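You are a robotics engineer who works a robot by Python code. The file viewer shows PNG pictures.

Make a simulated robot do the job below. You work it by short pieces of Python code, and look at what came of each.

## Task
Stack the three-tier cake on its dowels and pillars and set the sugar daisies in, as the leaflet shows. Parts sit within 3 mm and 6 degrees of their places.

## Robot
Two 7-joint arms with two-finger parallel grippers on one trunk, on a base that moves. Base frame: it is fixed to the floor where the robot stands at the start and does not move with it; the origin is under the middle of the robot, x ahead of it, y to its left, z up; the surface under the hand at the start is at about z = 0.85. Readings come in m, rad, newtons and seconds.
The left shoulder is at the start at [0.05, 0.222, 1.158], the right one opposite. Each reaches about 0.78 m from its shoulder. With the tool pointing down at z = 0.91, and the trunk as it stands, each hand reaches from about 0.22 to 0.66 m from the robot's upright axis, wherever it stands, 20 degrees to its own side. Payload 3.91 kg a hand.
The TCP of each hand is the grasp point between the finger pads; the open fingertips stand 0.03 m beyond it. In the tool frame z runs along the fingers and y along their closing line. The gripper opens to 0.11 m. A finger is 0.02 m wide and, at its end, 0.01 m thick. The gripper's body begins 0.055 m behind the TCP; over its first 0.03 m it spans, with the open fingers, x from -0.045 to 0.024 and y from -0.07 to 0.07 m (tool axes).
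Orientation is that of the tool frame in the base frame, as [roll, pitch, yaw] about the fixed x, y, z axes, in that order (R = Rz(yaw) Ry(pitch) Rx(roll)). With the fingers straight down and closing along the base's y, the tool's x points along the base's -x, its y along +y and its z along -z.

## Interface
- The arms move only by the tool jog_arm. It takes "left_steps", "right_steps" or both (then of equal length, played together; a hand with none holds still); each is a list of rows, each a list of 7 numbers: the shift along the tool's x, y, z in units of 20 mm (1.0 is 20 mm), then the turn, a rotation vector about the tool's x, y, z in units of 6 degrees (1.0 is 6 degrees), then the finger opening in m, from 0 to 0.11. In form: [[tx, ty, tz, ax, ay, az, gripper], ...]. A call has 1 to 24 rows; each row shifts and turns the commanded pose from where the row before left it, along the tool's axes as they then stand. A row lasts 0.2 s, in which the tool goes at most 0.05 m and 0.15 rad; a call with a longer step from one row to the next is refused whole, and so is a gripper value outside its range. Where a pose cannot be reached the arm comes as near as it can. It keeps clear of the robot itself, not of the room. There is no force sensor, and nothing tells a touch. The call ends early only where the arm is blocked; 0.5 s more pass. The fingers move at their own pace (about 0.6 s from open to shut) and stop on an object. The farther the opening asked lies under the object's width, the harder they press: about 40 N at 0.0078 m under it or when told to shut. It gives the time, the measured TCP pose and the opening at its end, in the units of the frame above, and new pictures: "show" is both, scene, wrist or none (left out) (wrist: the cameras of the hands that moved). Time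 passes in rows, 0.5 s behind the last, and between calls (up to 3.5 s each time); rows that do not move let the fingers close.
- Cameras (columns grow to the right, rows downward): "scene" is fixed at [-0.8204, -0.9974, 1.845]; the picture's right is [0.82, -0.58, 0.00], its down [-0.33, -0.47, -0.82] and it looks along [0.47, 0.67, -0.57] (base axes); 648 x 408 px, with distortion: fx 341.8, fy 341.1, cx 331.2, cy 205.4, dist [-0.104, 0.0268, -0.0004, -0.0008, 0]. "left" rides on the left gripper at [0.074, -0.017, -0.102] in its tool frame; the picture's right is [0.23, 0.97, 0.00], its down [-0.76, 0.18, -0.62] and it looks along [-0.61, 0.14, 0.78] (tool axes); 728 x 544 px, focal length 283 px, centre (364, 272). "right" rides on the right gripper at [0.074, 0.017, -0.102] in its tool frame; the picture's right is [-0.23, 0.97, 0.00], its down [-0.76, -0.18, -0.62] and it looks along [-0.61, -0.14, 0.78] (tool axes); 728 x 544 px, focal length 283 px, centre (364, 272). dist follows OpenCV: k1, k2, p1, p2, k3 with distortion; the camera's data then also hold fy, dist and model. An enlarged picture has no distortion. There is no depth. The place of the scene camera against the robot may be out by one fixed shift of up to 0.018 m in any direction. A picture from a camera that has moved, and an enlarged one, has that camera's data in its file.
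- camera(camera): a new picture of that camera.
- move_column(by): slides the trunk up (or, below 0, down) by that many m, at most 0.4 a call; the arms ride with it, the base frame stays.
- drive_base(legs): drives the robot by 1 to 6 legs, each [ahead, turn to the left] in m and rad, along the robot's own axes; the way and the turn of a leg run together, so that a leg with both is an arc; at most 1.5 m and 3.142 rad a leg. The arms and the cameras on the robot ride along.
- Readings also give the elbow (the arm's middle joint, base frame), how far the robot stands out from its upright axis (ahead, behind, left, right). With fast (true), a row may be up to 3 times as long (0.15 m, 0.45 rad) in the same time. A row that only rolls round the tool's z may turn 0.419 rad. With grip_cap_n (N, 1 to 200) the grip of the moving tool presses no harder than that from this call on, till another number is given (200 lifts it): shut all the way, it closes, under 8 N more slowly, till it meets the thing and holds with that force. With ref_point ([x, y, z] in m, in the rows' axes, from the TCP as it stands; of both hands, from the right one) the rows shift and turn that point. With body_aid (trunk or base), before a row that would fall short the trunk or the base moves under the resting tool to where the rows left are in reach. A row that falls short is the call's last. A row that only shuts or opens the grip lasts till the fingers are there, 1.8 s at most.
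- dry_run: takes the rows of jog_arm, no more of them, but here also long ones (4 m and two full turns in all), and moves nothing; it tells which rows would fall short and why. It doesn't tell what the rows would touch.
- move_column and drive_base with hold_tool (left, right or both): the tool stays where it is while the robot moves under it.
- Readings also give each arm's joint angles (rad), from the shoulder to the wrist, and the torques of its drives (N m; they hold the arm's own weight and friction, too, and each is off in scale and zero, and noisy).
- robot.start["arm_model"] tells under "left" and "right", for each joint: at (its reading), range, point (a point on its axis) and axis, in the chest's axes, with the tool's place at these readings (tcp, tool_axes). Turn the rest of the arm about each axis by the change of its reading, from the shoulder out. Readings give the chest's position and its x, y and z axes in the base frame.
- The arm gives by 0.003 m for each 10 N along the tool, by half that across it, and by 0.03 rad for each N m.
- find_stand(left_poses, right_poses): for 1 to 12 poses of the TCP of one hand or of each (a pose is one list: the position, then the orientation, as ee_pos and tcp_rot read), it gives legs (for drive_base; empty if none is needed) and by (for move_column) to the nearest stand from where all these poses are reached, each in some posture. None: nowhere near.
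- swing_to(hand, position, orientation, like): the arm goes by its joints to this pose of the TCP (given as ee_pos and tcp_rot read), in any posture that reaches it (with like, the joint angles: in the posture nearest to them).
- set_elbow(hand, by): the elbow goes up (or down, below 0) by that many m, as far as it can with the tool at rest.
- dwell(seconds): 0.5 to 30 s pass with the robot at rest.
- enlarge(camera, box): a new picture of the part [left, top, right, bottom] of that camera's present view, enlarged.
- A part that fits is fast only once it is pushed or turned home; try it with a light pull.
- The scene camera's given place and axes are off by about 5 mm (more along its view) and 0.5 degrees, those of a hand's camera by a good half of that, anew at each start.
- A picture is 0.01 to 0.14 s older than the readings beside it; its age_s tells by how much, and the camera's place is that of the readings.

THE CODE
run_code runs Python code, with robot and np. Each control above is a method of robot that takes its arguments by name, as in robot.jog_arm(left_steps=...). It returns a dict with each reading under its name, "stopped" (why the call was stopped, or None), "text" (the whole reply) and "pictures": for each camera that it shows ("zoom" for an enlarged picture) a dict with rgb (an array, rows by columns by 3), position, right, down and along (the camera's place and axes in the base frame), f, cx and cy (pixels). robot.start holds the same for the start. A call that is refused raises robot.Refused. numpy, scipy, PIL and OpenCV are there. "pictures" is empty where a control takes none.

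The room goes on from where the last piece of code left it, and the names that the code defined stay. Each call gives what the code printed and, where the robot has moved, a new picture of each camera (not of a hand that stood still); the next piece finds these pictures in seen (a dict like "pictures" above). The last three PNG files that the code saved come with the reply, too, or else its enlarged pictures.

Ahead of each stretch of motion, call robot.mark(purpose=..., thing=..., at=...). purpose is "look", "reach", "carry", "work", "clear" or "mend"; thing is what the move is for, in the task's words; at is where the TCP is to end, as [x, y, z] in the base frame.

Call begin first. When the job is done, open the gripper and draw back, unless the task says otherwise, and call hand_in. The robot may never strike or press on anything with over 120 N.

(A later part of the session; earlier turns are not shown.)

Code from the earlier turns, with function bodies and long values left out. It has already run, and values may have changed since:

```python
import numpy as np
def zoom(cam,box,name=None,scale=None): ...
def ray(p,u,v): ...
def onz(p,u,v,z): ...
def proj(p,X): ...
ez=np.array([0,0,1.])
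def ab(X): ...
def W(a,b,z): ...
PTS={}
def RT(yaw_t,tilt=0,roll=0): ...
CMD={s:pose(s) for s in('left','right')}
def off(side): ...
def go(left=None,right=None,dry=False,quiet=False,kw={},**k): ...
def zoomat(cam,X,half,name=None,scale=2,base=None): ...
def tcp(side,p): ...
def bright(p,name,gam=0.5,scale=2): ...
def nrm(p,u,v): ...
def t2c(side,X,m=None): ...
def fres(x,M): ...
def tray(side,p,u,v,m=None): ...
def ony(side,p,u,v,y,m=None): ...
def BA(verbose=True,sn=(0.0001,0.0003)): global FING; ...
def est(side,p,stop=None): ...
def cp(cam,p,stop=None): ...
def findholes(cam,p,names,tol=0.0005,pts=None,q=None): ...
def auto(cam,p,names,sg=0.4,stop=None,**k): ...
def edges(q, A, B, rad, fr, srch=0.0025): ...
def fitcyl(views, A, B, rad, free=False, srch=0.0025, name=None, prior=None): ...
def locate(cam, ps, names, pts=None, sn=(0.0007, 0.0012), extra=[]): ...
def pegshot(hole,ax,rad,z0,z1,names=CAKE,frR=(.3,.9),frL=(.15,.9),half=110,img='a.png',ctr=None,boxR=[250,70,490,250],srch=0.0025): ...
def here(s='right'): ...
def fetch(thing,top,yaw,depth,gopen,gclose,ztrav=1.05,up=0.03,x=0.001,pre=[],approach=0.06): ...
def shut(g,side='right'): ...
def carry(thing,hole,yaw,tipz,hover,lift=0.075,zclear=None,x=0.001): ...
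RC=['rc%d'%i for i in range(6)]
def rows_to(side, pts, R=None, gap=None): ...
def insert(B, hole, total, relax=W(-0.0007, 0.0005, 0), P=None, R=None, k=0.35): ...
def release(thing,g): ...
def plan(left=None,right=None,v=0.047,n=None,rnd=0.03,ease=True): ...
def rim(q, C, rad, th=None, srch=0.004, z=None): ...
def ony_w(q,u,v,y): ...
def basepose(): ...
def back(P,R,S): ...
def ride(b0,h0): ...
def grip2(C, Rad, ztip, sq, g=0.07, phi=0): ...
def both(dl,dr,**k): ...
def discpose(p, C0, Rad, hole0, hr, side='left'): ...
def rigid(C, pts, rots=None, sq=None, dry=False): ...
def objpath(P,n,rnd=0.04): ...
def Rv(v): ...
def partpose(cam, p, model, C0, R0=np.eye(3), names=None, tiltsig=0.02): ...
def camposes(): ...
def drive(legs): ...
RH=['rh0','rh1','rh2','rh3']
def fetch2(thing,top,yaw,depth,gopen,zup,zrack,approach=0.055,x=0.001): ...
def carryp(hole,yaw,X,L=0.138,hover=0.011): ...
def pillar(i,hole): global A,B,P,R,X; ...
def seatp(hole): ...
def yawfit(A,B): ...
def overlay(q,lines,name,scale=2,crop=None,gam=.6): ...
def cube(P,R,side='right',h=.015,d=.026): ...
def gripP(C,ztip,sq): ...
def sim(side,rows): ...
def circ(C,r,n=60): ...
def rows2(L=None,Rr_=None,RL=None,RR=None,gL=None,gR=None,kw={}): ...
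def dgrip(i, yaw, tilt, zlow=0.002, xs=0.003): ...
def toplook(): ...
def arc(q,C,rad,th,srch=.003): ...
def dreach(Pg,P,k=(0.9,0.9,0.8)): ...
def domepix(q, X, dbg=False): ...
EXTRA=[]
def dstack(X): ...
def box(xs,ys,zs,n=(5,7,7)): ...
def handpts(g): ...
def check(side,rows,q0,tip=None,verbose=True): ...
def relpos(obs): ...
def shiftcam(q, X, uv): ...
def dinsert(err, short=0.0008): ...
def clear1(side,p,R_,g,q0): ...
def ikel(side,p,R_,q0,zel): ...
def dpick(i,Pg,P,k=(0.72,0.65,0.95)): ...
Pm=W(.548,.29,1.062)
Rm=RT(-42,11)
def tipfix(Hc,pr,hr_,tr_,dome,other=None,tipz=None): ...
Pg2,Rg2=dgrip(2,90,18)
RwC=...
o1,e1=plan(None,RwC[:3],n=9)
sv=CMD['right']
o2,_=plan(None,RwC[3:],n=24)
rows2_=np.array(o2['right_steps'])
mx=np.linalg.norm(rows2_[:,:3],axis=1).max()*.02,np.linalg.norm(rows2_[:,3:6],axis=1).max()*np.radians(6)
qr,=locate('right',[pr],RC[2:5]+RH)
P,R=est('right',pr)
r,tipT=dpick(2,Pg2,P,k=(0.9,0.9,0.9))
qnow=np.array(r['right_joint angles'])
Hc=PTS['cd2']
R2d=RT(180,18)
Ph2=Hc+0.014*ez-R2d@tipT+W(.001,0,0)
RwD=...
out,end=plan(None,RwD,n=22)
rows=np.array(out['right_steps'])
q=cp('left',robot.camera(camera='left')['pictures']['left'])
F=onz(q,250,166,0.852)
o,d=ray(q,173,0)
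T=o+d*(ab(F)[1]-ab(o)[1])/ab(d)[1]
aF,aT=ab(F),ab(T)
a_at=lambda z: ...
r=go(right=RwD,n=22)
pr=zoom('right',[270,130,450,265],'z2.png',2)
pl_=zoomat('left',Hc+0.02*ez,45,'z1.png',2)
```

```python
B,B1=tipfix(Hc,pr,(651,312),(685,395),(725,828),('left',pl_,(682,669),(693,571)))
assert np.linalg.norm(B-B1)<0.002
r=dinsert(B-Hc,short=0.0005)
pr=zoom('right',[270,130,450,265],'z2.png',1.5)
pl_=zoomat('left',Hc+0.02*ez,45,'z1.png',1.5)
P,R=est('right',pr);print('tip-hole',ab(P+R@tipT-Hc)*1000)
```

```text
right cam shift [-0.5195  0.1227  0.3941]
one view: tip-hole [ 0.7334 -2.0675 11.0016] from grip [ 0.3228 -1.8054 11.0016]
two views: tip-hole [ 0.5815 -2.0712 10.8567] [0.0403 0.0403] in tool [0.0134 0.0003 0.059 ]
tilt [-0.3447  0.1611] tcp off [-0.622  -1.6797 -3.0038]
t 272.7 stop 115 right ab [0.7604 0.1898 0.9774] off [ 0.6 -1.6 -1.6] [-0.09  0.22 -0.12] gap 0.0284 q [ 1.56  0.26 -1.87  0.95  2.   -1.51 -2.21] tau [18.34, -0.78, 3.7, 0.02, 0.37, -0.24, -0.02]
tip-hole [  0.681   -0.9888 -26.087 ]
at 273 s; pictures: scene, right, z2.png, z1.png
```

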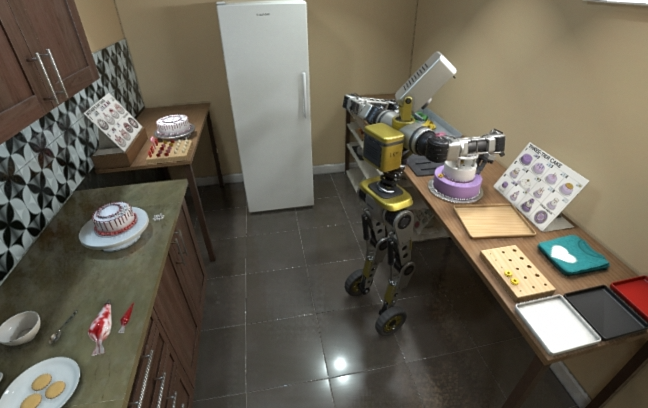

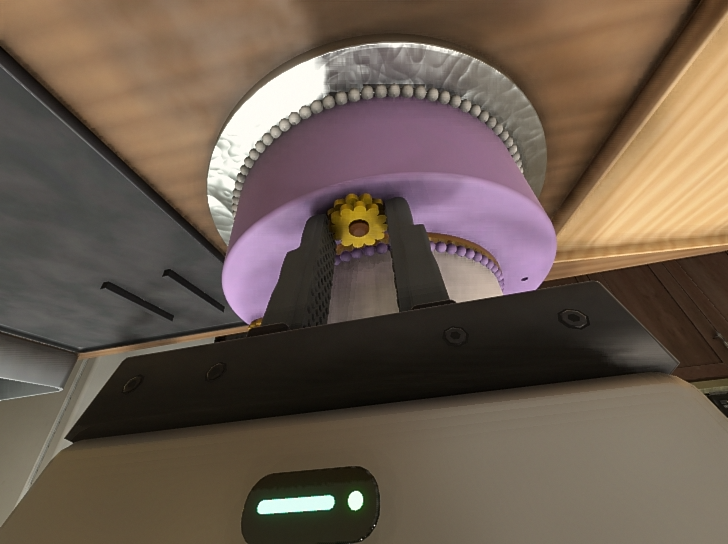

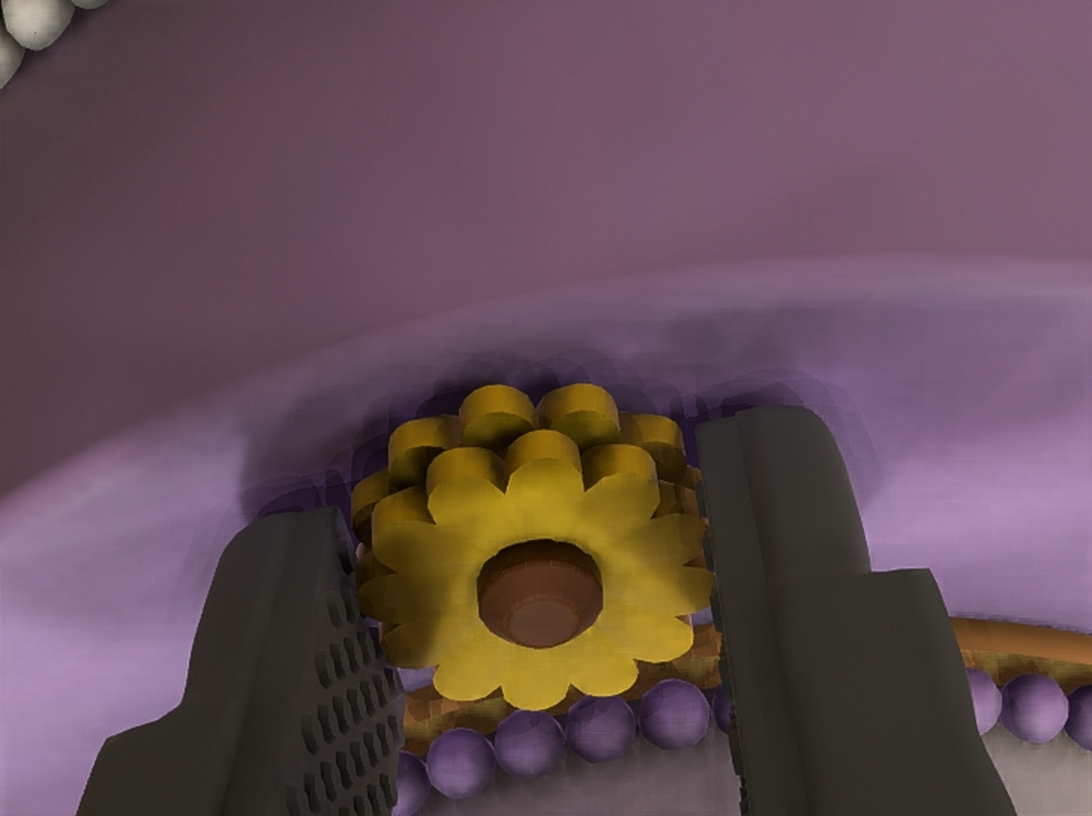

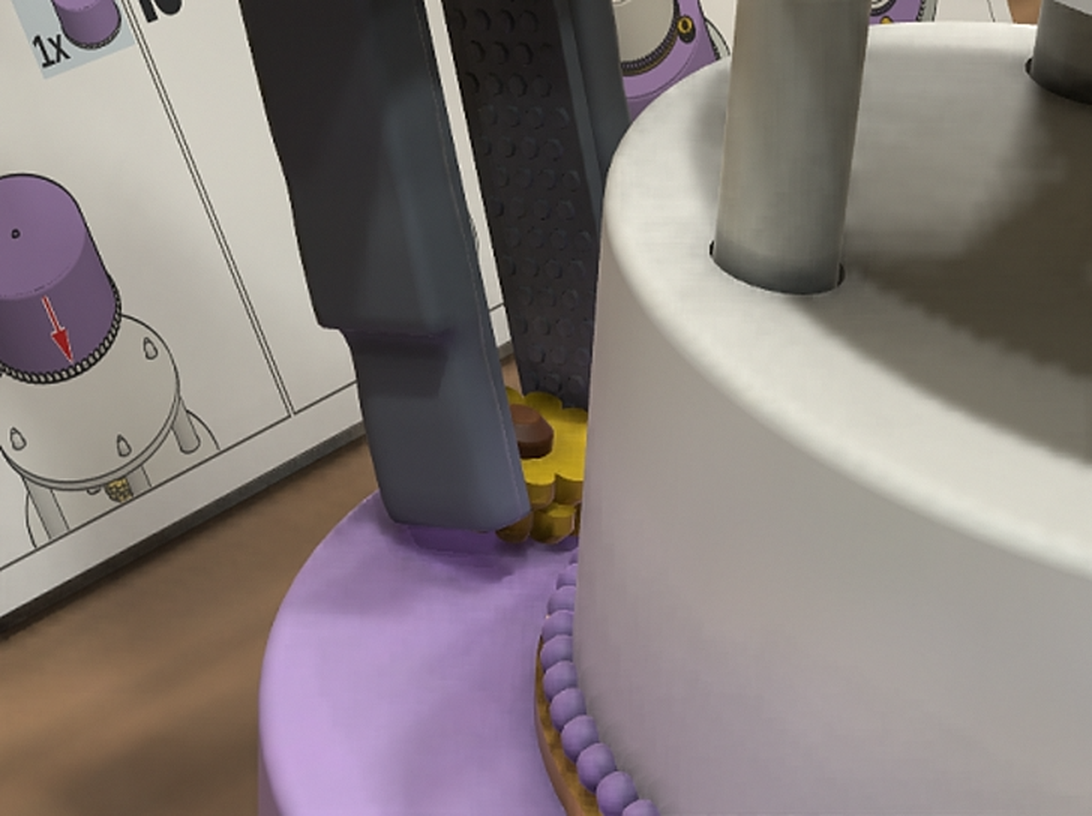

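```python
robot.mark(purpose='clear',thing='sugar daisy',at=[float(x) for x in here()+W(.014,0,.05)])
r=go(right=[(None,None,0.044)],n=1)
zoom('right',[270,130,450,265],'z3.png',1)
qnow=np.array(r['right_joint angles']);EXTRA.append((PTS['cd2'],.015,.942,.956))
Pg3,Rg3=dgrip(3,90,18);p0=here()
RwE=[(p0+W(.014,0,.05),None,.044),(W(.765,.11,1.04),RT(152,15),.044),(W(.70,-.05,1.035),RT(120,14),.044),(Pg3+W(.012,.018,.062),Rg3,.044),(Pg3+W(.002,.0005,.024),Rg3,.044)]
out,end=plan(None,RwE,n=23);rows=np.array(out['right_steps'])
mx=np.linalg.norm(rows[:,:3],axis=1).max()*.02,np.linalg.norm(rows[:,3:6],axis=1).max()*np.radians(6);print(mx)
check('right',out['right_steps'][:8],qnow)
t=robot.dry_run(**out)['text'];print(t)
assert 'every row' in t and mx[0]<.05 and mx[1]<.15
robot.mark(purpose='reach',thing='sugar daisy',at=[float(x) for x in Pg3])
r=go(right=RwE,n=23)
pl_=zoomat('left',PTS['cd2']+0.02*ez,45,'z1.png',1)
pr=zoom('right',[130,40,490,309],'z2.png',1.5)
qr,=locate('right',[pr],RC[3:5]+RH)
P,R=est('right',pr);print('tcp',ab(P),'err',ab(P-here())*1000, proj(qr,PTS['rc3'])*1.5)
```

```text
t 273.3 stop 116 right ab [0.7603 0.1898 0.9773] off mm [ 0.4 -1.6 -1.7] deg [-0.09  0.22 -0.12] gap 0.0442 q [ 1.56  0.26 -1.87  0.95  2.   -1.51 -2.21] tau [18.27, -0.54, 3.53, -0.58, 0.23, -0.28, -0.06] chest [0.27, 0.0269, 1.2327]
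(np.float64(0.04467720478876814), np.float64(0.1340316143663049))
[0.765 0.191 0.996] [ 1.59  0.25 -1.86  0.92  2.01 -1.55 -2.22] e0.000 el [ 0.64 -0.03  1.23] {'fing': 12, 'body': 16, 'cam': 94, 'wrist': 38, 'fore': 44}
[0.772 0.187 1.023] [ 1.64  0.25 -1.84  0.91  2.03 -1.6  -2.22] e0.000 el [ 0.64 -0.03  1.25] {'fing': 25, 'body': 25, 'cam': 101, 'wrist': 57, 'fore': 63}
[0.771 0.168 1.032] [ 1.67  0.35 -1.85  1.03  2.04 -1.56 -2.07] e0.000 el [ 0.65 -0.06  1.25] {'fing': 26, 'body': 29, 'cam': 102, 'wrist': 60, 'fore': 78}
[0.769 0.146 1.035] [ 1.7   0.46 -1.86  1.16  2.04 -1.51 -1.93] e0.000 el [ 0.64 -0.09  1.26] {'fing': 29, 'body': 32, 'cam': 104, 'wrist': 62, 'fore': 90}
[0.767 0.124 1.038] [ 1.72  0.56 -1.87  1.27  2.03 -1.46 -1.79] e0.000 el [ 0.64 -0.12  1.27] {'fing': 35, 'body': 38, 'cam': 111, 'wrist': 68, 'fore': 99}
[0.759 0.095 1.039] [ 1.75  0.68 -1.89  1.41  2.01 -1.41 -1.66] e0.000 el [ 0.63 -0.16  1.27] {'fing': 44, 'body': 45, 'cam': 119, 'wrist': 76, 'fore': 106}
[0.744 0.057 1.038] [ 1.79  0.83 -1.92  1.57  1.98 -1.37 -1.52] e0.000 el [ 0.61 -0.2   1.27] {'fing': 58, 'body': 57, 'cam': 133, 'wrist': 92, 'fore': 119}
[0.728 0.019 1.037] [ 1.82  0.99 -1.94  1.7   1.94 -1.35 -1.41] e0.000 el [ 0.59 -0.24  1.27] {'fing': 78, 'body': 79, 'cam': 156, 'wrist': 112, 'fore': 139}
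every row is in reach
t 278.3 stop 117 right ab [ 0.5104 -0.4875  0.9353] off mm [-2.5 -2.7 -4.1] deg [-0.07 -0.03 -0.29] gap 0.0442 q [ 1.97  2.13 -2.01  1.08  1.67 -1.59 -2.27] tau [-3.16, -5.88, 4.16, 1.39, 0.13, -0.15, 0.05] chest [0.2695, 0.0262, 1.2358]
  right ['rc4', 'rh0', 'rh2', 'rh3'] noise [ 0.5 -0.1 -0.5 -0.3 -0.1  0.1] rms 0.19
tcp [ 0.5101 -0.4864  0.936 ] err [-2.7717 -1.5227 -3.3485] [682.6978 488.593 ]
at 278 s; pictures: scene, right, z3.png, z1.png, z2.png
```

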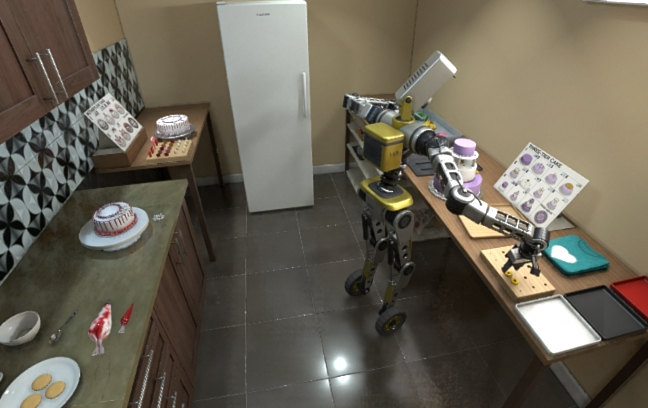

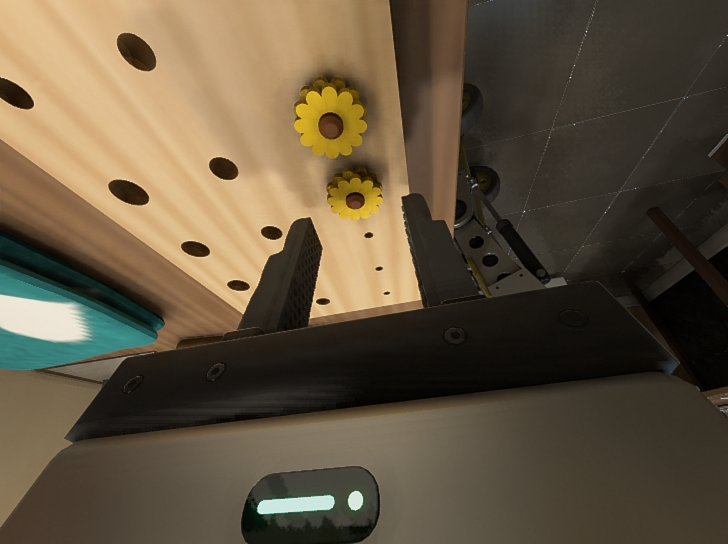

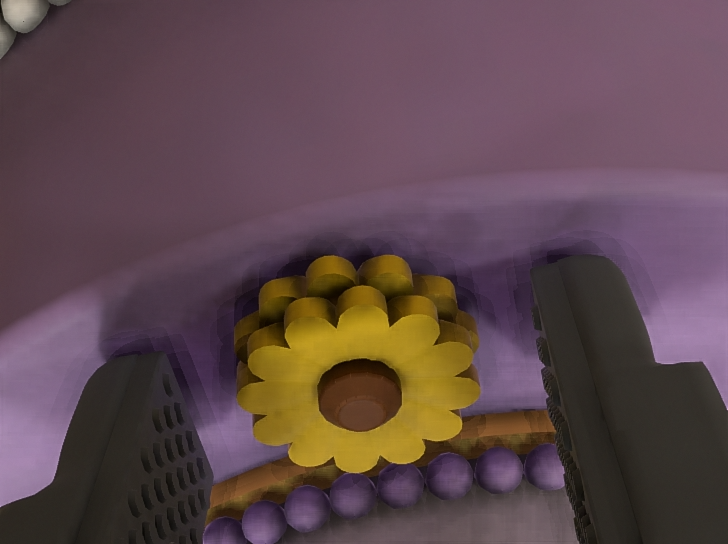

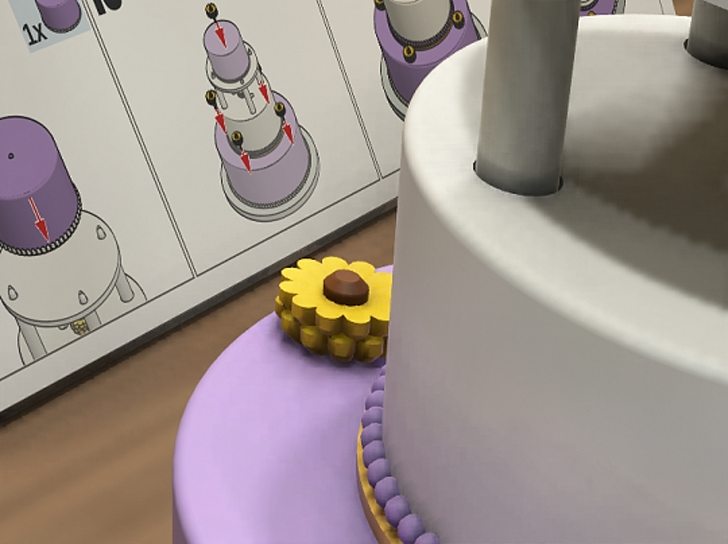

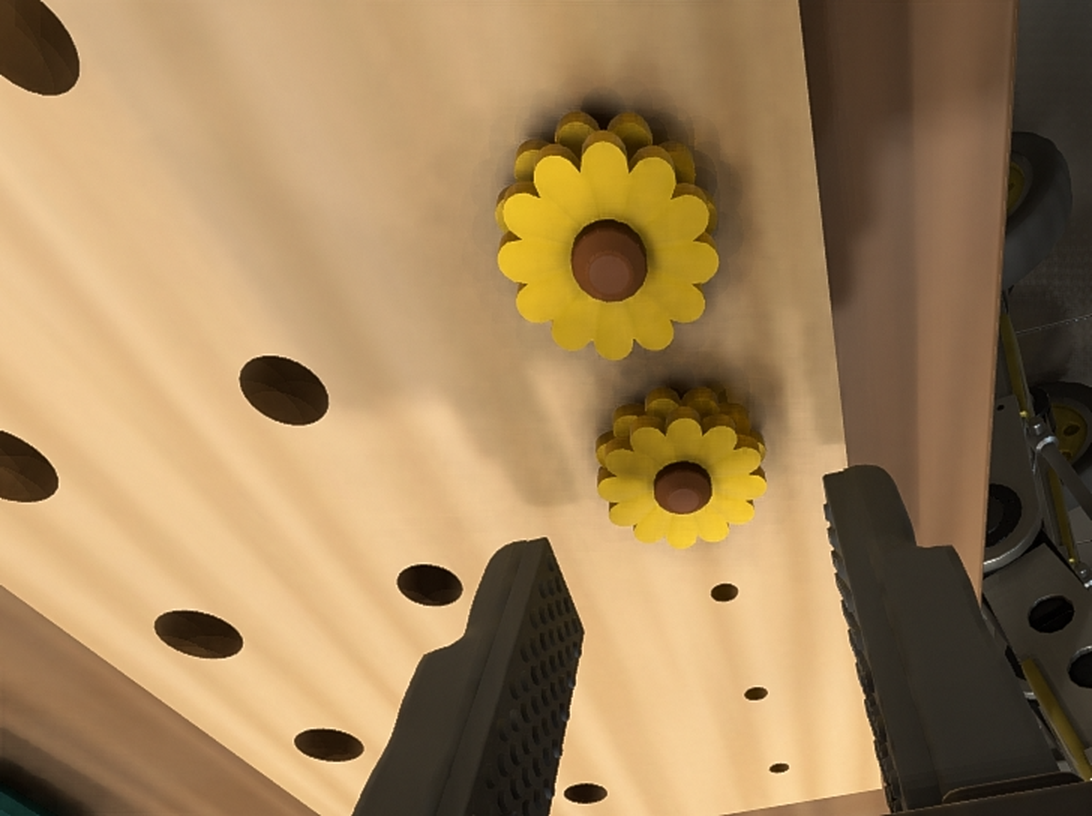

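```python
r,tipT=dpick(3,Pg3,P,k=(0.85,0.85,0.85))
qnow=np.array(r['right_joint angles'])
Hc=PTS['cd3'];R3d=RT(90,18);Ph3=Hc+0.014*ez-R3d@tipT+W(0,-.001,0)
RwF=[(here()+0.07*ez,None),(W(.64,-.08,1.035),R3d),(Ph3+W(0,-.02,.028),R3d),(Ph3,R3d)]
out,end=plan(None,RwF,n=19);rows=np.array(out['right_steps'])
mx=np.linalg.norm(rows[:,:3],axis=1).max()*.02;print(mx)
q=check('right',out['right_steps'],qnow,tipT);clear1('right',Ph3-.04*ez,R3d,.042,q)
t=robot.dry_run(**out)['text'];print(t)
assert 'every row' in t and mx<.05 and abs(r['right_finger_gap']-.0283)<.001
robot.mark(purpose='carry',thing='sugar daisy',at=[float(x) for x in Ph3-0.04*ez])
r=go(right=RwF,n=19)
pr=zoom('right',[270,130,450,265],'z3.png',2)
psn=zoomat('scene',Hc+0.02*ez,25,'z1.png',2)
```

```text
t 279.4 stop 118 right ab [ 0.5107 -0.4854  0.9157] off [-2.6 -1.4 -2.5] [-0.07  0.03 -0.27] gap 0.0442 q [ 2.02  2.12 -2.1   1.05  1.68 -1.54 -2.29] tau [-2.54, -6.65, 3.79, 1.35, 0.16, -0.1, 0.04]
  right ['rh2', 'rh3'] noise [-0.6 -0.7 -0.2  0.2 -0.4  0.2] rms 0.22
err [-0.8302  0.2822 -0.0176]
t 281.1 stop 119 right ab [ 0.5107 -0.4853  0.9156] off mm [-2.5 -1.2 -2.6] deg [-0.07  0.03 -0.27] gap 0.0283 q [ 2.02  2.13 -2.1   1.05  1.68 -1.54 -2.29] tau [-3.16, -6.86, 3.95, 1.13, 0.21, -0.25, 0.0] chest [0.2695, 0.0262, 1.2357]
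  right ['rh2', 'rh3'] noise [-0.6 -0.6 -0.3  0.3 -0.4  0.1] rms 0.10
tip in tool [ 0.0138 -0.0009  0.0585]
0.04123638928326192
[ 0.513 -0.484  0.935] [ 1.97  2.13 -2.01  1.1   1.67 -1.59 -2.26] e0.000 el [ 0.3  -0.35  1.17] {'fing': 513, 'body': 524, 'cam': 599, 'wrist': 556, 'fore': 501, 'tip': 529}
[ 0.513 -0.483  0.967] [ 1.91  2.14 -1.88  1.15  1.67 -1.67 -2.22] e0.000 el [ 0.3  -0.35  1.18] {'fing': 517, 'body': 534, 'cam': 607, 'wrist': 565, 'fore': 509, 'tip': 530}
[ 0.52  -0.464  0.99 ] [ 1.88  2.17 -1.8   1.28  1.67 -1.71 -2.12] e0.000 el [ 0.29 -0.35  1.18] {'fing': 501, 'body': 521, 'cam': 594, 'wrist': 551, 'fore': 514, 'tip': 512}
[ 0.532 -0.425  0.995] [ 1.88  2.21 -1.8   1.46  1.68 -1.7  -1.97] e0.000 el [ 0.28 -0.35  1.18] {'fing': 463, 'body': 484, 'cam': 558, 'wrist': 514, 'fore': 512, 'tip': 473}
[ 0.544 -0.386  1.   ] [ 1.88  2.22 -1.81  1.62  1.69 -1.68 -1.83] e0.000 el [ 0.27 -0.35  1.18] {'fing': 425, 'body': 446, 'cam': 520, 'wrist': 477, 'fore': 497, 'tip': 434}
[ 0.556 -0.347  1.004] [ 1.89  2.22 -1.82  1.76  1.7  -1.66 -1.69] e0.000 el [ 0.27 -0.35  1.18] {'fing': 387, 'body': 409, 'cam': 482, 'wrist': 441, 'fore': 472, 'tip': 395}
[ 0.568 -0.308  1.009] [ 1.9   2.2  -1.84  1.88  1.71 -1.62 -1.55] e0.000 el [ 0.28 -0.35  1.18] {'fing': 351, 'body': 373, 'cam': 445, 'wrist': 405, 'fore': 437, 'tip': 356}
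[ 0.581 -0.269  1.013] [ 1.91  2.15 -1.86  1.98  1.71 -1.59 -1.41] e0.000 el [ 0.29 -0.35  1.18] {'fing': 315, 'body': 338, 'cam': 408, 'wrist': 371, 'fore': 398, 'tip': 318}
[ 0.593 -0.23   1.018] [ 1.92  2.08 -1.89  2.07  1.72 -1.54 -1.26] e0.000 el [ 0.31 -0.36  1.18] {'fing': 278, 'body': 304, 'cam': 372, 'wrist': 338, 'fore': 361, 'tip': 281}
[ 0.605 -0.191  1.022] [ 1.92  1.99 -1.92  2.13  1.72 -1.49 -1.12] e0.000 el [ 0.34 -0.36  1.19] {'fing': 240, 'body': 272, 'cam': 337, 'wrist': 300, 'fore': 323, 'tip': 246}
[ 0.618 -0.152  1.027] [ 1.93  1.88 -1.94  2.17  1.72 -1.43 -0.97] e0.000 el [ 0.37 -0.36  1.2 ] {'fing': 203, 'body': 238, 'cam': 304, 'wrist': 262, 'fore': 287, 'tip': 210}
[ 0.63  -0.112  1.031] [ 1.93  1.75 -1.97  2.2   1.73 -1.36 -0.84] e0.000 el [ 0.41 -0.36  1.21] {'fing': 167, 'body': 200, 'cam': 273, 'wrist': 224, 'fore': 252, 'tip': 171}
[ 0.639 -0.073  1.035] [ 1.92  1.61 -1.98  2.21  1.73 -1.29 -0.7 ] e0.000 el [ 0.45 -0.35  1.23] {'fing': 134, 'body': 161, 'cam': 237, 'wrist': 186, 'fore': 217, 'tip': 133}
[ 0.642 -0.032  1.038] [ 1.91  1.47 -1.98  2.22  1.72 -1.22 -0.56] e0.000 el [ 0.48 -0.33  1.24] {'fing': 103, 'body': 121, 'cam': 197, 'wrist': 149, 'fore': 180, 'tip': 95}
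[0.644 0.009 1.041] [ 1.9   1.32 -1.97  2.22  1.71 -1.17 -0.42] e0.000 el [ 0.52 -0.31  1.25] {'fing': 78, 'body': 82, 'cam': 156, 'wrist': 112, 'fore': 143, 'tip': 60}
[0.645 0.043 1.041] [ 1.88  1.19 -1.96  2.2   1.7  -1.12 -0.31] e0.000 el [ 0.55 -0.28  1.26] {'fing': 44, 'body': 51, 'cam': 123, 'wrist': 82, 'fore': 113, 'tip': 40}
[0.646 0.063 1.031] [ 1.85  1.11 -1.96  2.18  1.67 -1.08 -0.25] e0.000 el [ 0.56 -0.27  1.27] {'fing': 24, 'body': 29, 'cam': 101, 'wrist': 60, 'fore': 91, 'tip': 29}
[0.646 0.073 1.02 ] [ 1.82  1.07 -1.97  2.17  1.64 -1.04 -0.22] e0.000 el [ 0.57 -0.26  1.26] {'fing': 14, 'body': 14, 'cam': 91, 'wrist': 47, 'fore': 77, 'tip': 18}
[0.646 0.077 1.016] [ 1.81  1.05 -1.98  2.16  1.62 -1.03 -0.21] e0.000 el [ 0.58 -0.25  1.26] {'fing': 11, 'body': 10, 'cam': 87, 'wrist': 41, 'fore': 72, 'tip': 13}
[0.646 0.077 0.976] [ 1.72  1.03 -2.03  2.13  1.52 -0.94 -0.19] e0.0000 el [ 0.58 -0.25  1.25] wr [0.65 0.02 1.16] {'fing': 2, 'body': 10, 'cam': 84, 'wrist': 27, 'fore': 57}
every row is in reach
t 285.4 stop 120 right ab [0.6472 0.0761 1.0124] off mm [ 1.1 -0.7 -3.2] deg [-0.07  0.03 -0.27] gap 0.0283 q [ 1.84  1.04 -2.03  2.16  1.62 -1.   -0.2 ] tau [10.55, -1.78, 4.23, 0.04, -0.06, 0.59, -0.04] chest [0.2703, 0.0259, 1.2324]
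at 285 s; pictures: scene, right, z2.png, z3.png, z1.png
```

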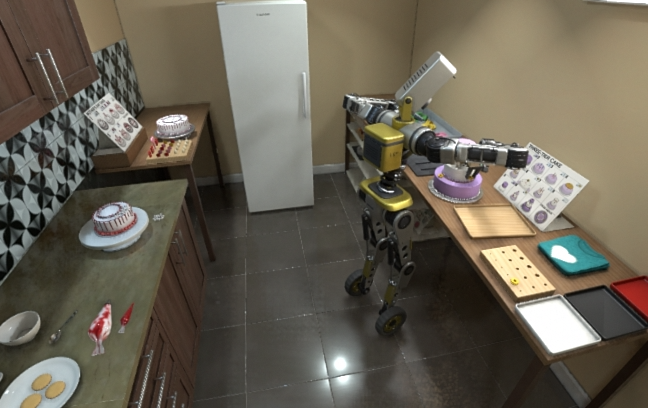

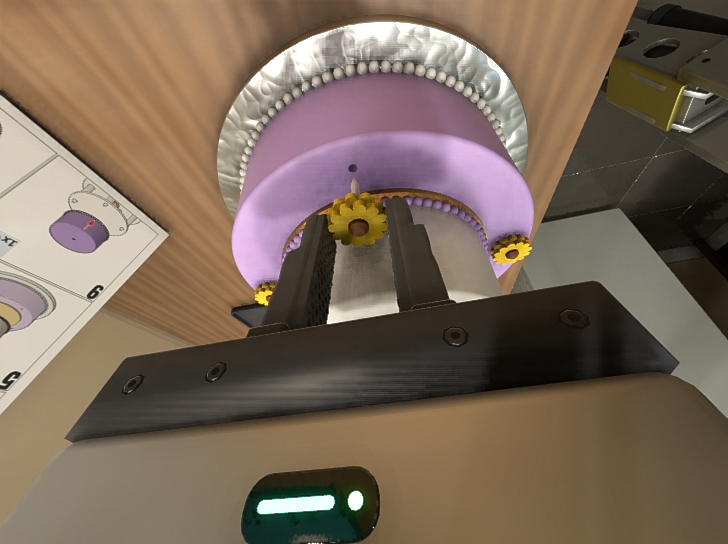

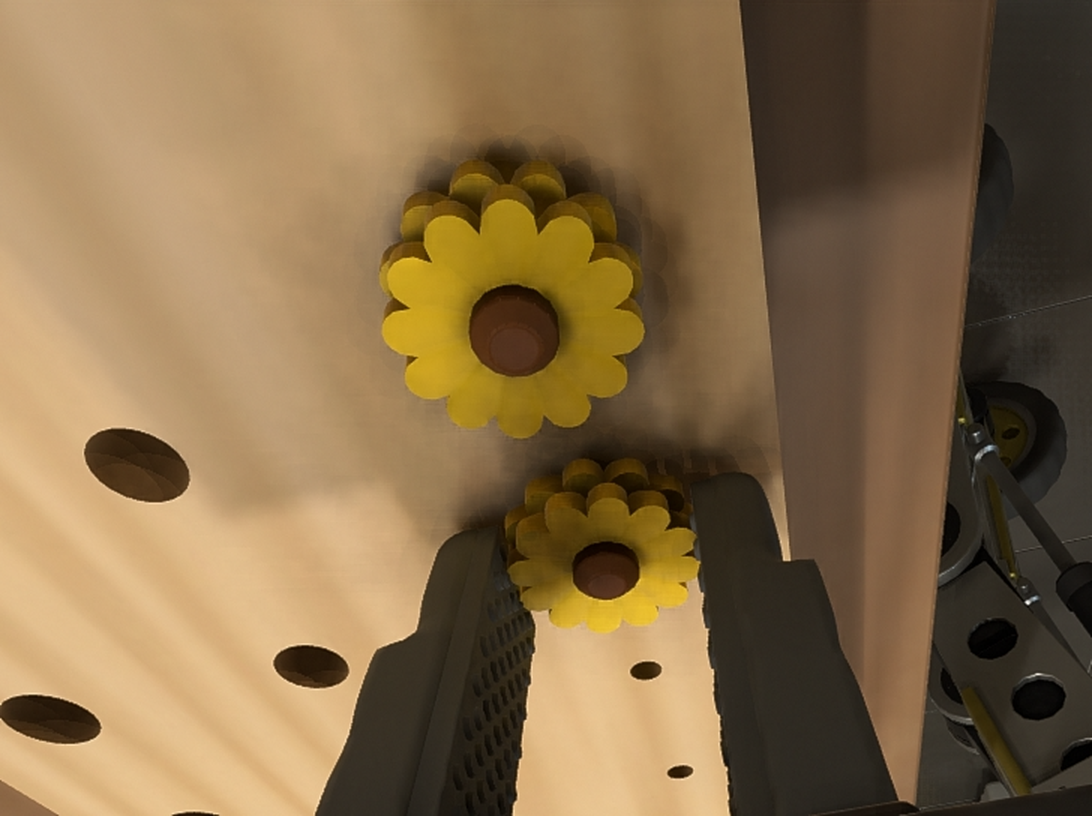

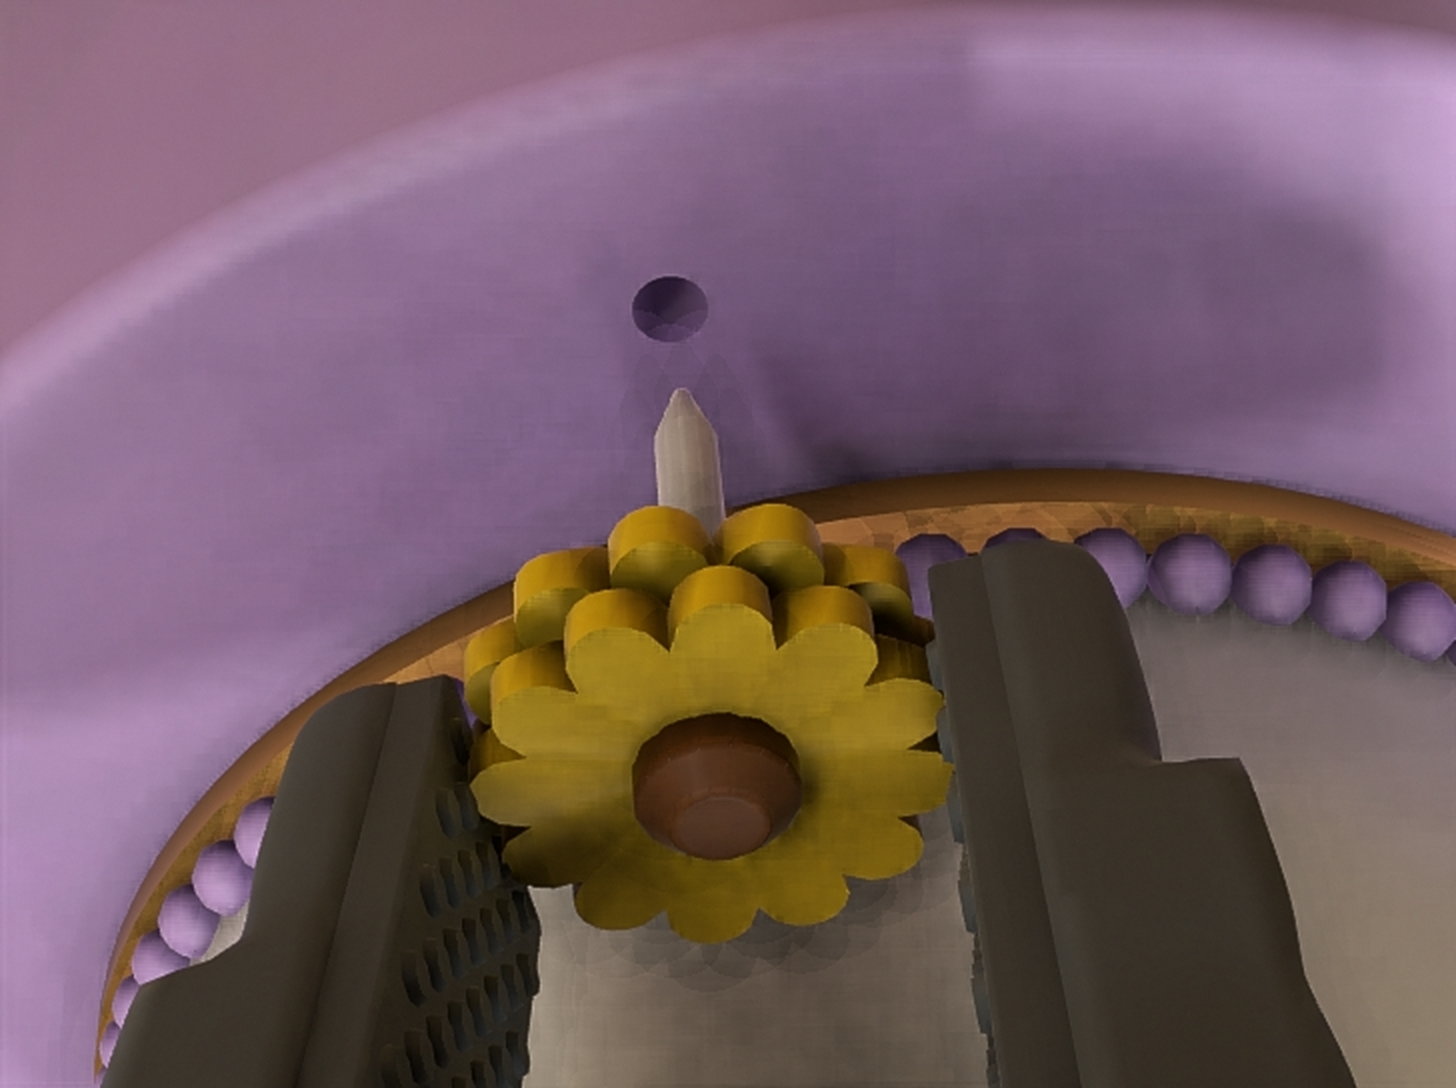

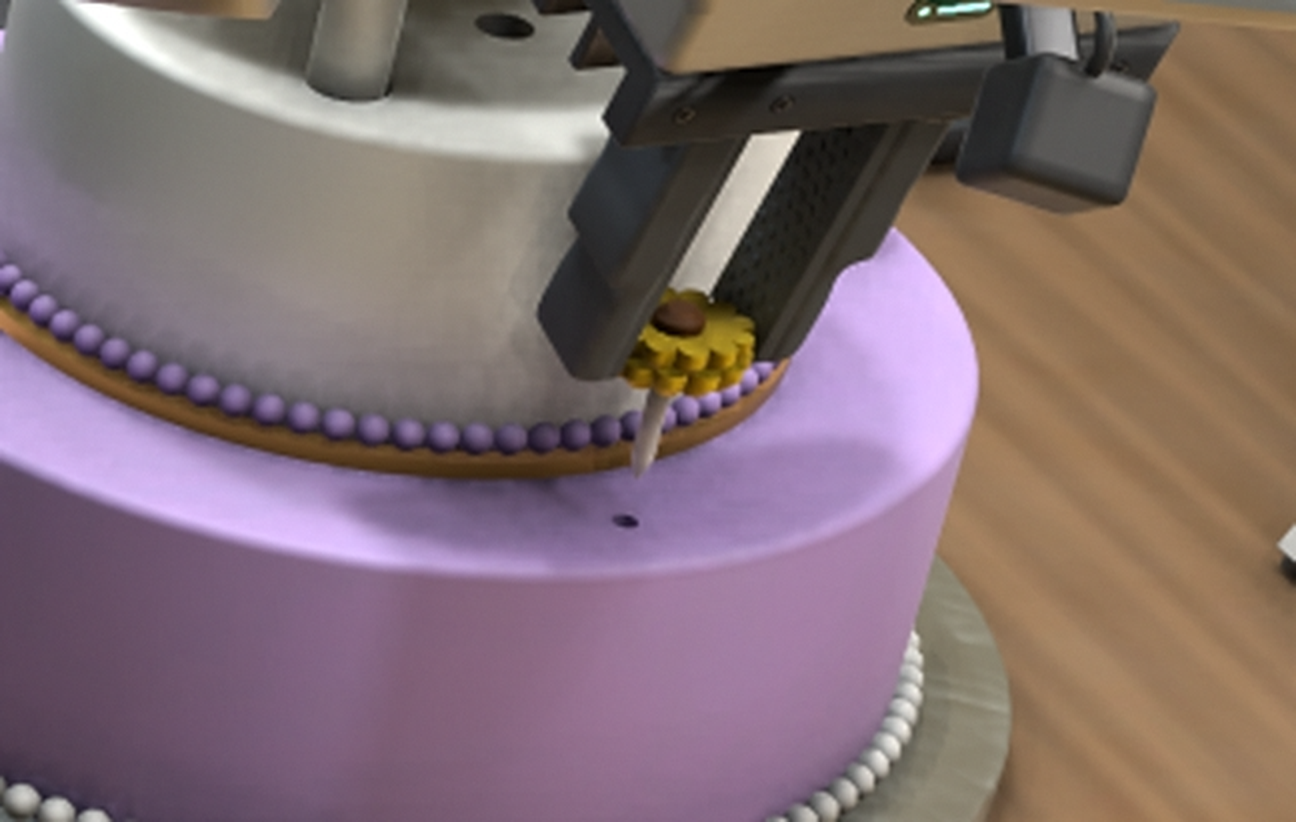

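```python
B,B1=tipfix(Hc,pr,(670,309),(682,387),(721,824),('scene',psn,(625,521),(638,478)))
assert np.linalg.norm(B-B1)<0.0025
r=dinsert(0.3*B+0.7*B1-Hc,short=0.0005)
pr=zoom('right',[270,130,450,265],'z2.png',1.5)
zoomat('scene',Hc+0.02*ez,25,'z1.png',1.5)
P,R=est('right',pr);print('tip-hole',ab(P+R@tipT-Hc)*1000)
```

```text
right cam shift [-0.2421  1.0245  0.7102]
one view: tip-hole [-0.5947 -1.3379 10.6937] from grip [-0.3302 -0.7985 10.6937]
two views: tip-hole [-0.7182 -1.6377 11.2335] [0.1069 0.1069] in tool [0.0144 0.0004 0.0577]
tilt [0.2728 0.3602] tcp off [-0.224   0.3281 -3.2961]
t 287.0 stop 121 right ab [0.6468 0.0776 0.976 ] off [ 0.2 -0.6 -2.7] [-0.07  0.03 -0.27] gap 0.0283 q [ 1.78  1.01 -2.09  2.14  1.54 -0.92 -0.18] tau [10.92, -1.53, 4.34, 0.85, 0.04, 0.51, -0.03]
tip-hole [ -1.2201   1.223  -25.2481]
at 287 s; pictures: scene, right, z2.png, z1.png
```

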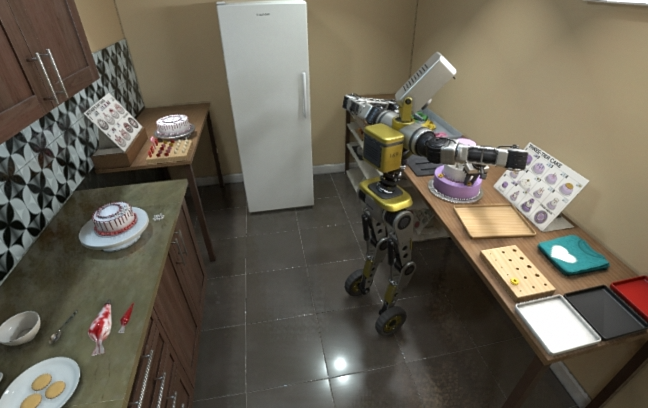

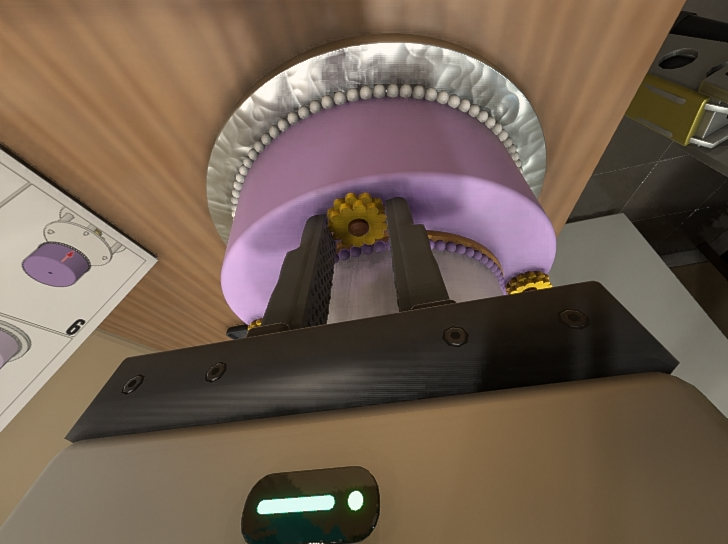

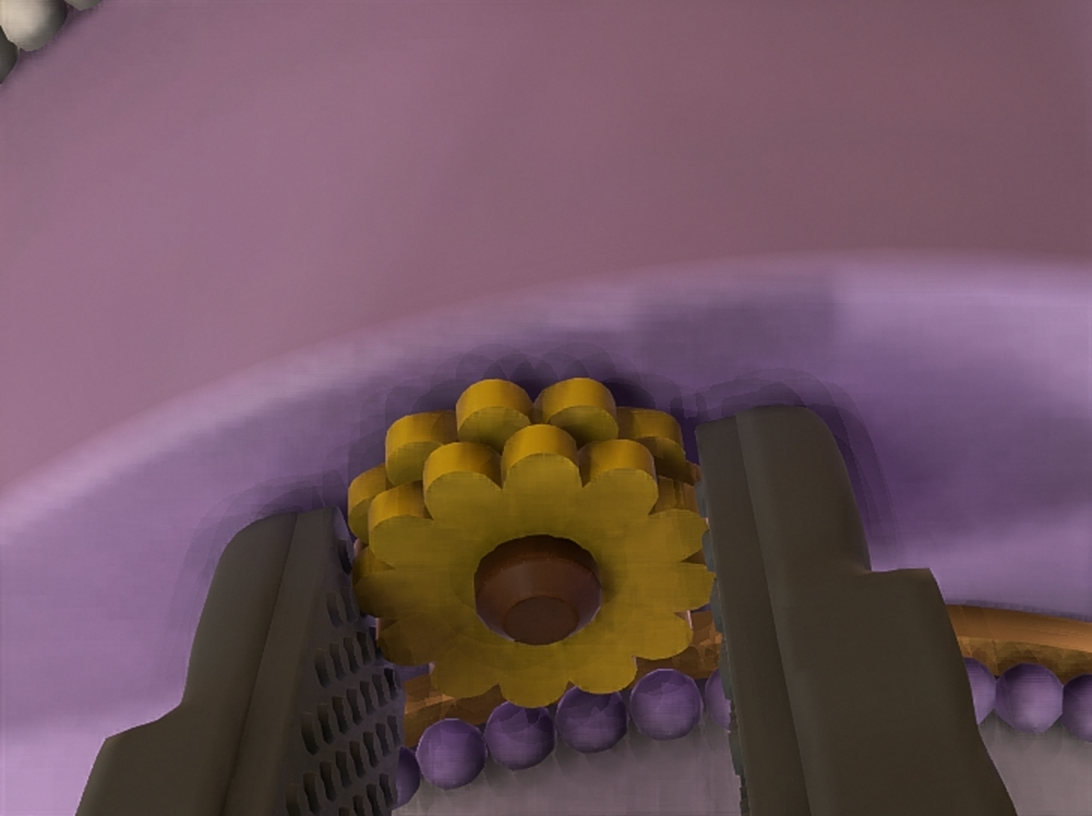

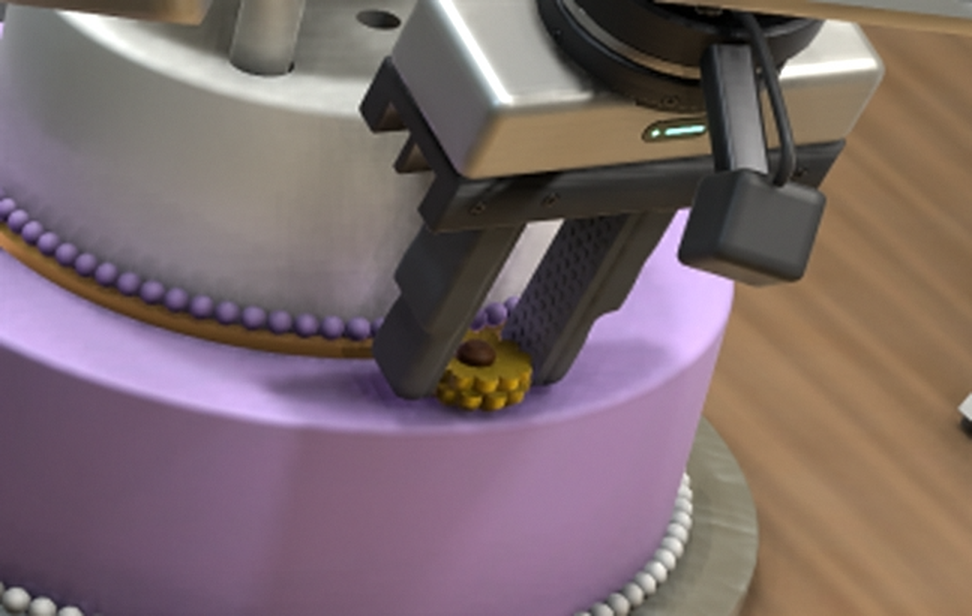

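```python
robot.mark(purpose='clear',thing='sugar daisy',at=[float(x) for x in here()+W(0,-.014,.05)])
r=go(right=[(None,None,0.044)],n=1)
zoom('right',[270,130,450,265],'z3.png',1)
qnow=np.array(r['right_joint angles']);EXTRA.append((PTS['cd3'],.015,.942,.956))
Pg4,Rg4=dgrip(4,90,18);p0=here()
RwG=[(p0+W(0,-.016,.05),None,.044),(W(.635,-.09,1.03),None,.044),(Pg4+W(.012,.018,.062),Rg4,.044),(Pg4+W(.002,.0005,.024),Rg4,.044)]
out,end=plan(None,RwG,n=19);rows=np.array(out['right_steps'])
mx=np.linalg.norm(rows[:,:3],axis=1).max()*.02;print(mx)
check('right',out['right_steps'][:5],qnow)
q=check('right',out['right_steps'],qnow,verbose=False);q=clear1('right',Pg4,Rg4,.03,q)
t=robot.dry_run(**out)['text'];print(t)
sv=CMD['right'];CMD['right']=(Pg4,Rg4)
Ph4=PTS['td']+0.014*ez-R3d@tipT
RwH=[(Pg4+0.07*ez,None),(W(.63,-.08,1.19),R3d),(Ph4+W(0,-.03,.028),R3d),(Ph4,R3d)]
o2,_=plan(None,RwH,n=23);q=check('right',o2['right_steps'],q,tipT);clear1('right',Ph4-.04*ez,R3d,.044,q)
CMD['right']=sv
```

```text
t 287.6 stop 122 right ab [0.6468 0.0776 0.976 ] off mm [ 0.2 -0.6 -2.7] deg [-0.07  0.03 -0.27] gap 0.0447 q [ 1.78  1.01 -2.09  2.14  1.54 -0.92 -0.18] tau [10.82, -1.32, 4.41, 0.83, 0.04, 0.41, -0.03] chest [0.2697, 0.0267, 1.2299]
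0.042346259315210015
[0.647 0.073 0.995] [ 1.82  1.04 -2.07  2.15  1.59 -0.96 -0.21] e0.000 el [ 0.58 -0.25  1.26] {'fing': 12, 'body': 13, 'cam': 91, 'wrist': 35, 'fore': 66}
[0.646 0.058 1.021] [ 1.88  1.11 -2.05  2.18  1.66 -1.03 -0.27] e0.000 el [ 0.56 -0.27  1.27] {'fing': 31, 'body': 29, 'cam': 106, 'wrist': 60, 'fore': 91}
[0.644 0.022 1.029] [ 1.92  1.26 -2.05  2.22  1.69 -1.1  -0.38] e0.000 el [ 0.53 -0.3   1.26] {'fing': 58, 'body': 66, 'cam': 143, 'wrist': 96, 'fore': 127}
[ 0.64  -0.021  1.029] [ 1.94  1.42 -2.05  2.23  1.7  -1.17 -0.51] e0.000 el [ 0.49 -0.32  1.25] {'fing': 86, 'body': 108, 'cam': 185, 'wrist': 135, 'fore': 166}
[ 0.637 -0.063  1.03 ] [ 1.95  1.58 -2.03  2.22  1.71 -1.26 -0.66] e0.000 el [ 0.45 -0.34  1.23] {'fing': 122, 'body': 150, 'cam': 227, 'wrist': 175, 'fore': 206}
[ 0.51  -0.527  0.915] [ 2.13  1.98 -2.22  0.7   1.72 -1.58 -2.5 ] e0.0000 el [ 0.35 -0.35  1.17] wr [ 0.51 -0.59  1.1 ] {'fing': 555, 'body': 561, 'cam': 637, 'wrist': 591, 'fore': 480}
every row is in reach
[ 0.51  -0.527  0.932] [ 2.06  1.99 -2.12  0.74  1.71 -1.61 -2.47] e0.000 el [ 0.35 -0.36  1.17] {'fing': 555, 'body': 565, 'cam': 641, 'wrist': 596, 'fore': 486, 'tip': 572}
[ 0.511 -0.527  0.966] [ 1.96  2.   -1.95  0.82  1.67 -1.68 -2.42] e0.000 el [ 0.34 -0.36  1.18] {'fing': 558, 'body': 574, 'cam': 648, 'wrist': 606, 'fore': 497, 'tip': 573}
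[ 0.516 -0.507  0.995] [ 1.89  2.07 -1.8   1.01  1.65 -1.75 -2.29] e0.000 el [ 0.32 -0.36  1.19] {'fing': 542, 'body': 564, 'cam': 636, 'wrist': 594, 'fore': 507, 'tip': 555}
[ 0.526 -0.469  1.012] [ 1.87  2.14 -1.74  1.24  1.66 -1.77 -2.12] e0.000 el [ 0.3  -0.35  1.19] {'fing': 509, 'body': 531, 'cam': 606, 'wrist': 562, 'fore': 514, 'tip': 520}
[ 0.536 -0.432  1.029] [ 1.87  2.18 -1.69  1.44  1.68 -1.8  -1.96] e0.000 el [ 0.28 -0.35  1.18] {'fing': 477, 'body': 499, 'cam': 573, 'wrist': 531, 'fore': 517, 'tip': 485}
[ 0.546 -0.395  1.046] [ 1.87  2.19 -1.66  1.6   1.71 -1.82 -1.81] e0.000 el [ 0.28 -0.35  1.18] {'fing': 446, 'body': 469, 'cam': 541, 'wrist': 502, 'fore': 511, 'tip': 452}
[ 0.556 -0.357  1.063] [ 1.87  2.19 -1.62  1.73  1.75 -1.83 -1.66] e0.000 el [ 0.28 -0.35  1.18] {'fing': 414, 'body': 441, 'cam': 510, 'wrist': 475, 'fore': 493, 'tip': 421}
[ 0.566 -0.32   1.08 ] [ 1.88  2.16 -1.59  1.85  1.79 -1.83 -1.51] e0.000 el [ 0.29 -0.35  1.19] {'fing': 381, 'body': 414, 'cam': 482, 'wrist': 442, 'fore': 467, 'tip': 390}
[ 0.576 -0.282  1.098] [ 1.88  2.12 -1.56  1.95  1.84 -1.83 -1.35] e0.000 el [ 0.3  -0.35  1.19] {'fing': 351, 'body': 380, 'cam': 455, 'wrist': 409, 'fore': 438, 'tip': 356}
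[ 0.586 -0.245  1.115] [ 1.89  2.05 -1.53  2.03  1.89 -1.82 -1.2 ] e0.000 el [ 0.32 -0.36  1.2 ] {'fing': 324, 'body': 348, 'cam': 422, 'wrist': 378, 'fore': 409, 'tip': 325}
[ 0.596 -0.207  1.132] [ 1.9   1.96 -1.5   2.08  1.94 -1.81 -1.04] e0.000 el [ 0.35 -0.36  1.2 ] {'fing': 298, 'body': 317, 'cam': 389, 'wrist': 350, 'fore': 380, 'tip': 296}
[ 0.606 -0.17   1.149] [ 1.91  1.85 -1.48  2.12  1.98 -1.79 -0.89] e0.000 el [ 0.38 -0.36  1.21] {'fing': 266, 'body': 289, 'cam': 359, 'wrist': 320, 'fore': 354, 'tip': 270}
[ 0.616 -0.132  1.166] [ 1.93  1.73 -1.45  2.13  2.02 -1.77 -0.75] e0.000 el [ 0.41 -0.35  1.22] {'fing': 232, 'body': 260, 'cam': 331, 'wrist': 292, 'fore': 330, 'tip': 241}
[ 0.626 -0.095  1.183] [ 1.94  1.59 -1.44  2.12  2.04 -1.75 -0.62] e0.000 el [ 0.45 -0.34  1.24] {'fing': 202, 'body': 235, 'cam': 301, 'wrist': 268, 'fore': 309, 'tip': 206}
[ 0.632 -0.055  1.195] [ 1.95  1.45 -1.43  2.12  2.06 -1.71 -0.49] e0.000 el [ 0.48 -0.33  1.25] {'fing': 171, 'body': 209, 'cam': 270, 'wrist': 242, 'fore': 287, 'tip': 169}
[ 0.634 -0.013  1.202] [ 1.96  1.32 -1.43  2.11  2.06 -1.66 -0.37] e0.000 el [ 0.51 -0.31  1.27] {'fing': 134, 'body': 185, 'cam': 239, 'wrist': 216, 'fore': 265, 'tip': 133}
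[0.637 0.028 1.21 ] [ 1.96  1.18 -1.44  2.08  2.05 -1.62 -0.27] e0.000 el [ 0.54 -0.28  1.29] {'fing': 100, 'body': 168, 'cam': 211, 'wrist': 195, 'fore': 247, 'tip': 99}
[0.64  0.07  1.217] [ 1.97  1.03 -1.45  2.03  2.04 -1.58 -0.19] e0.000 el [ 0.57 -0.25  1.3 ] {'fing': 75, 'body': 155, 'cam': 189, 'wrist': 180, 'fore': 234, 'tip': 62}
[0.643 0.111 1.225] [ 1.98  0.89 -1.45  1.95  2.03 -1.55 -0.12] e0.000 el [ 0.59 -0.22  1.31] {'fing': 66, 'body': 150, 'cam': 174, 'wrist': 173, 'fore': 227, 'tip': 36}
[0.645 0.146 1.228] [ 1.98  0.77 -1.47  1.89  2.01 -1.53 -0.08] e0.000 el [ 0.6  -0.19  1.32] {'fing': 65, 'body': 143, 'cam': 165, 'wrist': 169, 'fore': 220, 'tip': 36}
[0.645 0.167 1.219] [ 1.96  0.71 -1.48  1.86  1.98 -1.49 -0.06] e0.000 el [ 0.61 -0.17  1.33] {'fing': 56, 'body': 132, 'cam': 150, 'wrist': 159, 'fore': 206, 'tip': 27}
[0.646 0.179 1.209] [ 1.95  0.67 -1.5   1.85  1.96 -1.46 -0.04] e0.000 el [ 0.62 -0.16  1.32] {'fing': 46, 'body': 122, 'cam': 136, 'wrist': 149, 'fore': 195, 'tip': 17}
[0.646 0.184 1.205] [ 1.94  0.66 -1.5   1.85  1.95 -1.45 -0.03] e0.000 el [ 0.62 -0.16  1.32] {'fing': 42, 'body': 118, 'cam': 131, 'wrist': 145, 'fore': 191, 'tip': 13}
[0.646 0.184 1.165] [ 1.87  0.68 -1.55  1.91  1.87 -1.38 -0.02] e0.0000 el [ 0.62 -0.16  1.3 ] wr [0.65 0.13 1.35] {'fing': 2, 'body': 78, 'cam': 93, 'wrist': 105, 'fore': 154}
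at 288 s; pictures: scene, right, z3.png
```

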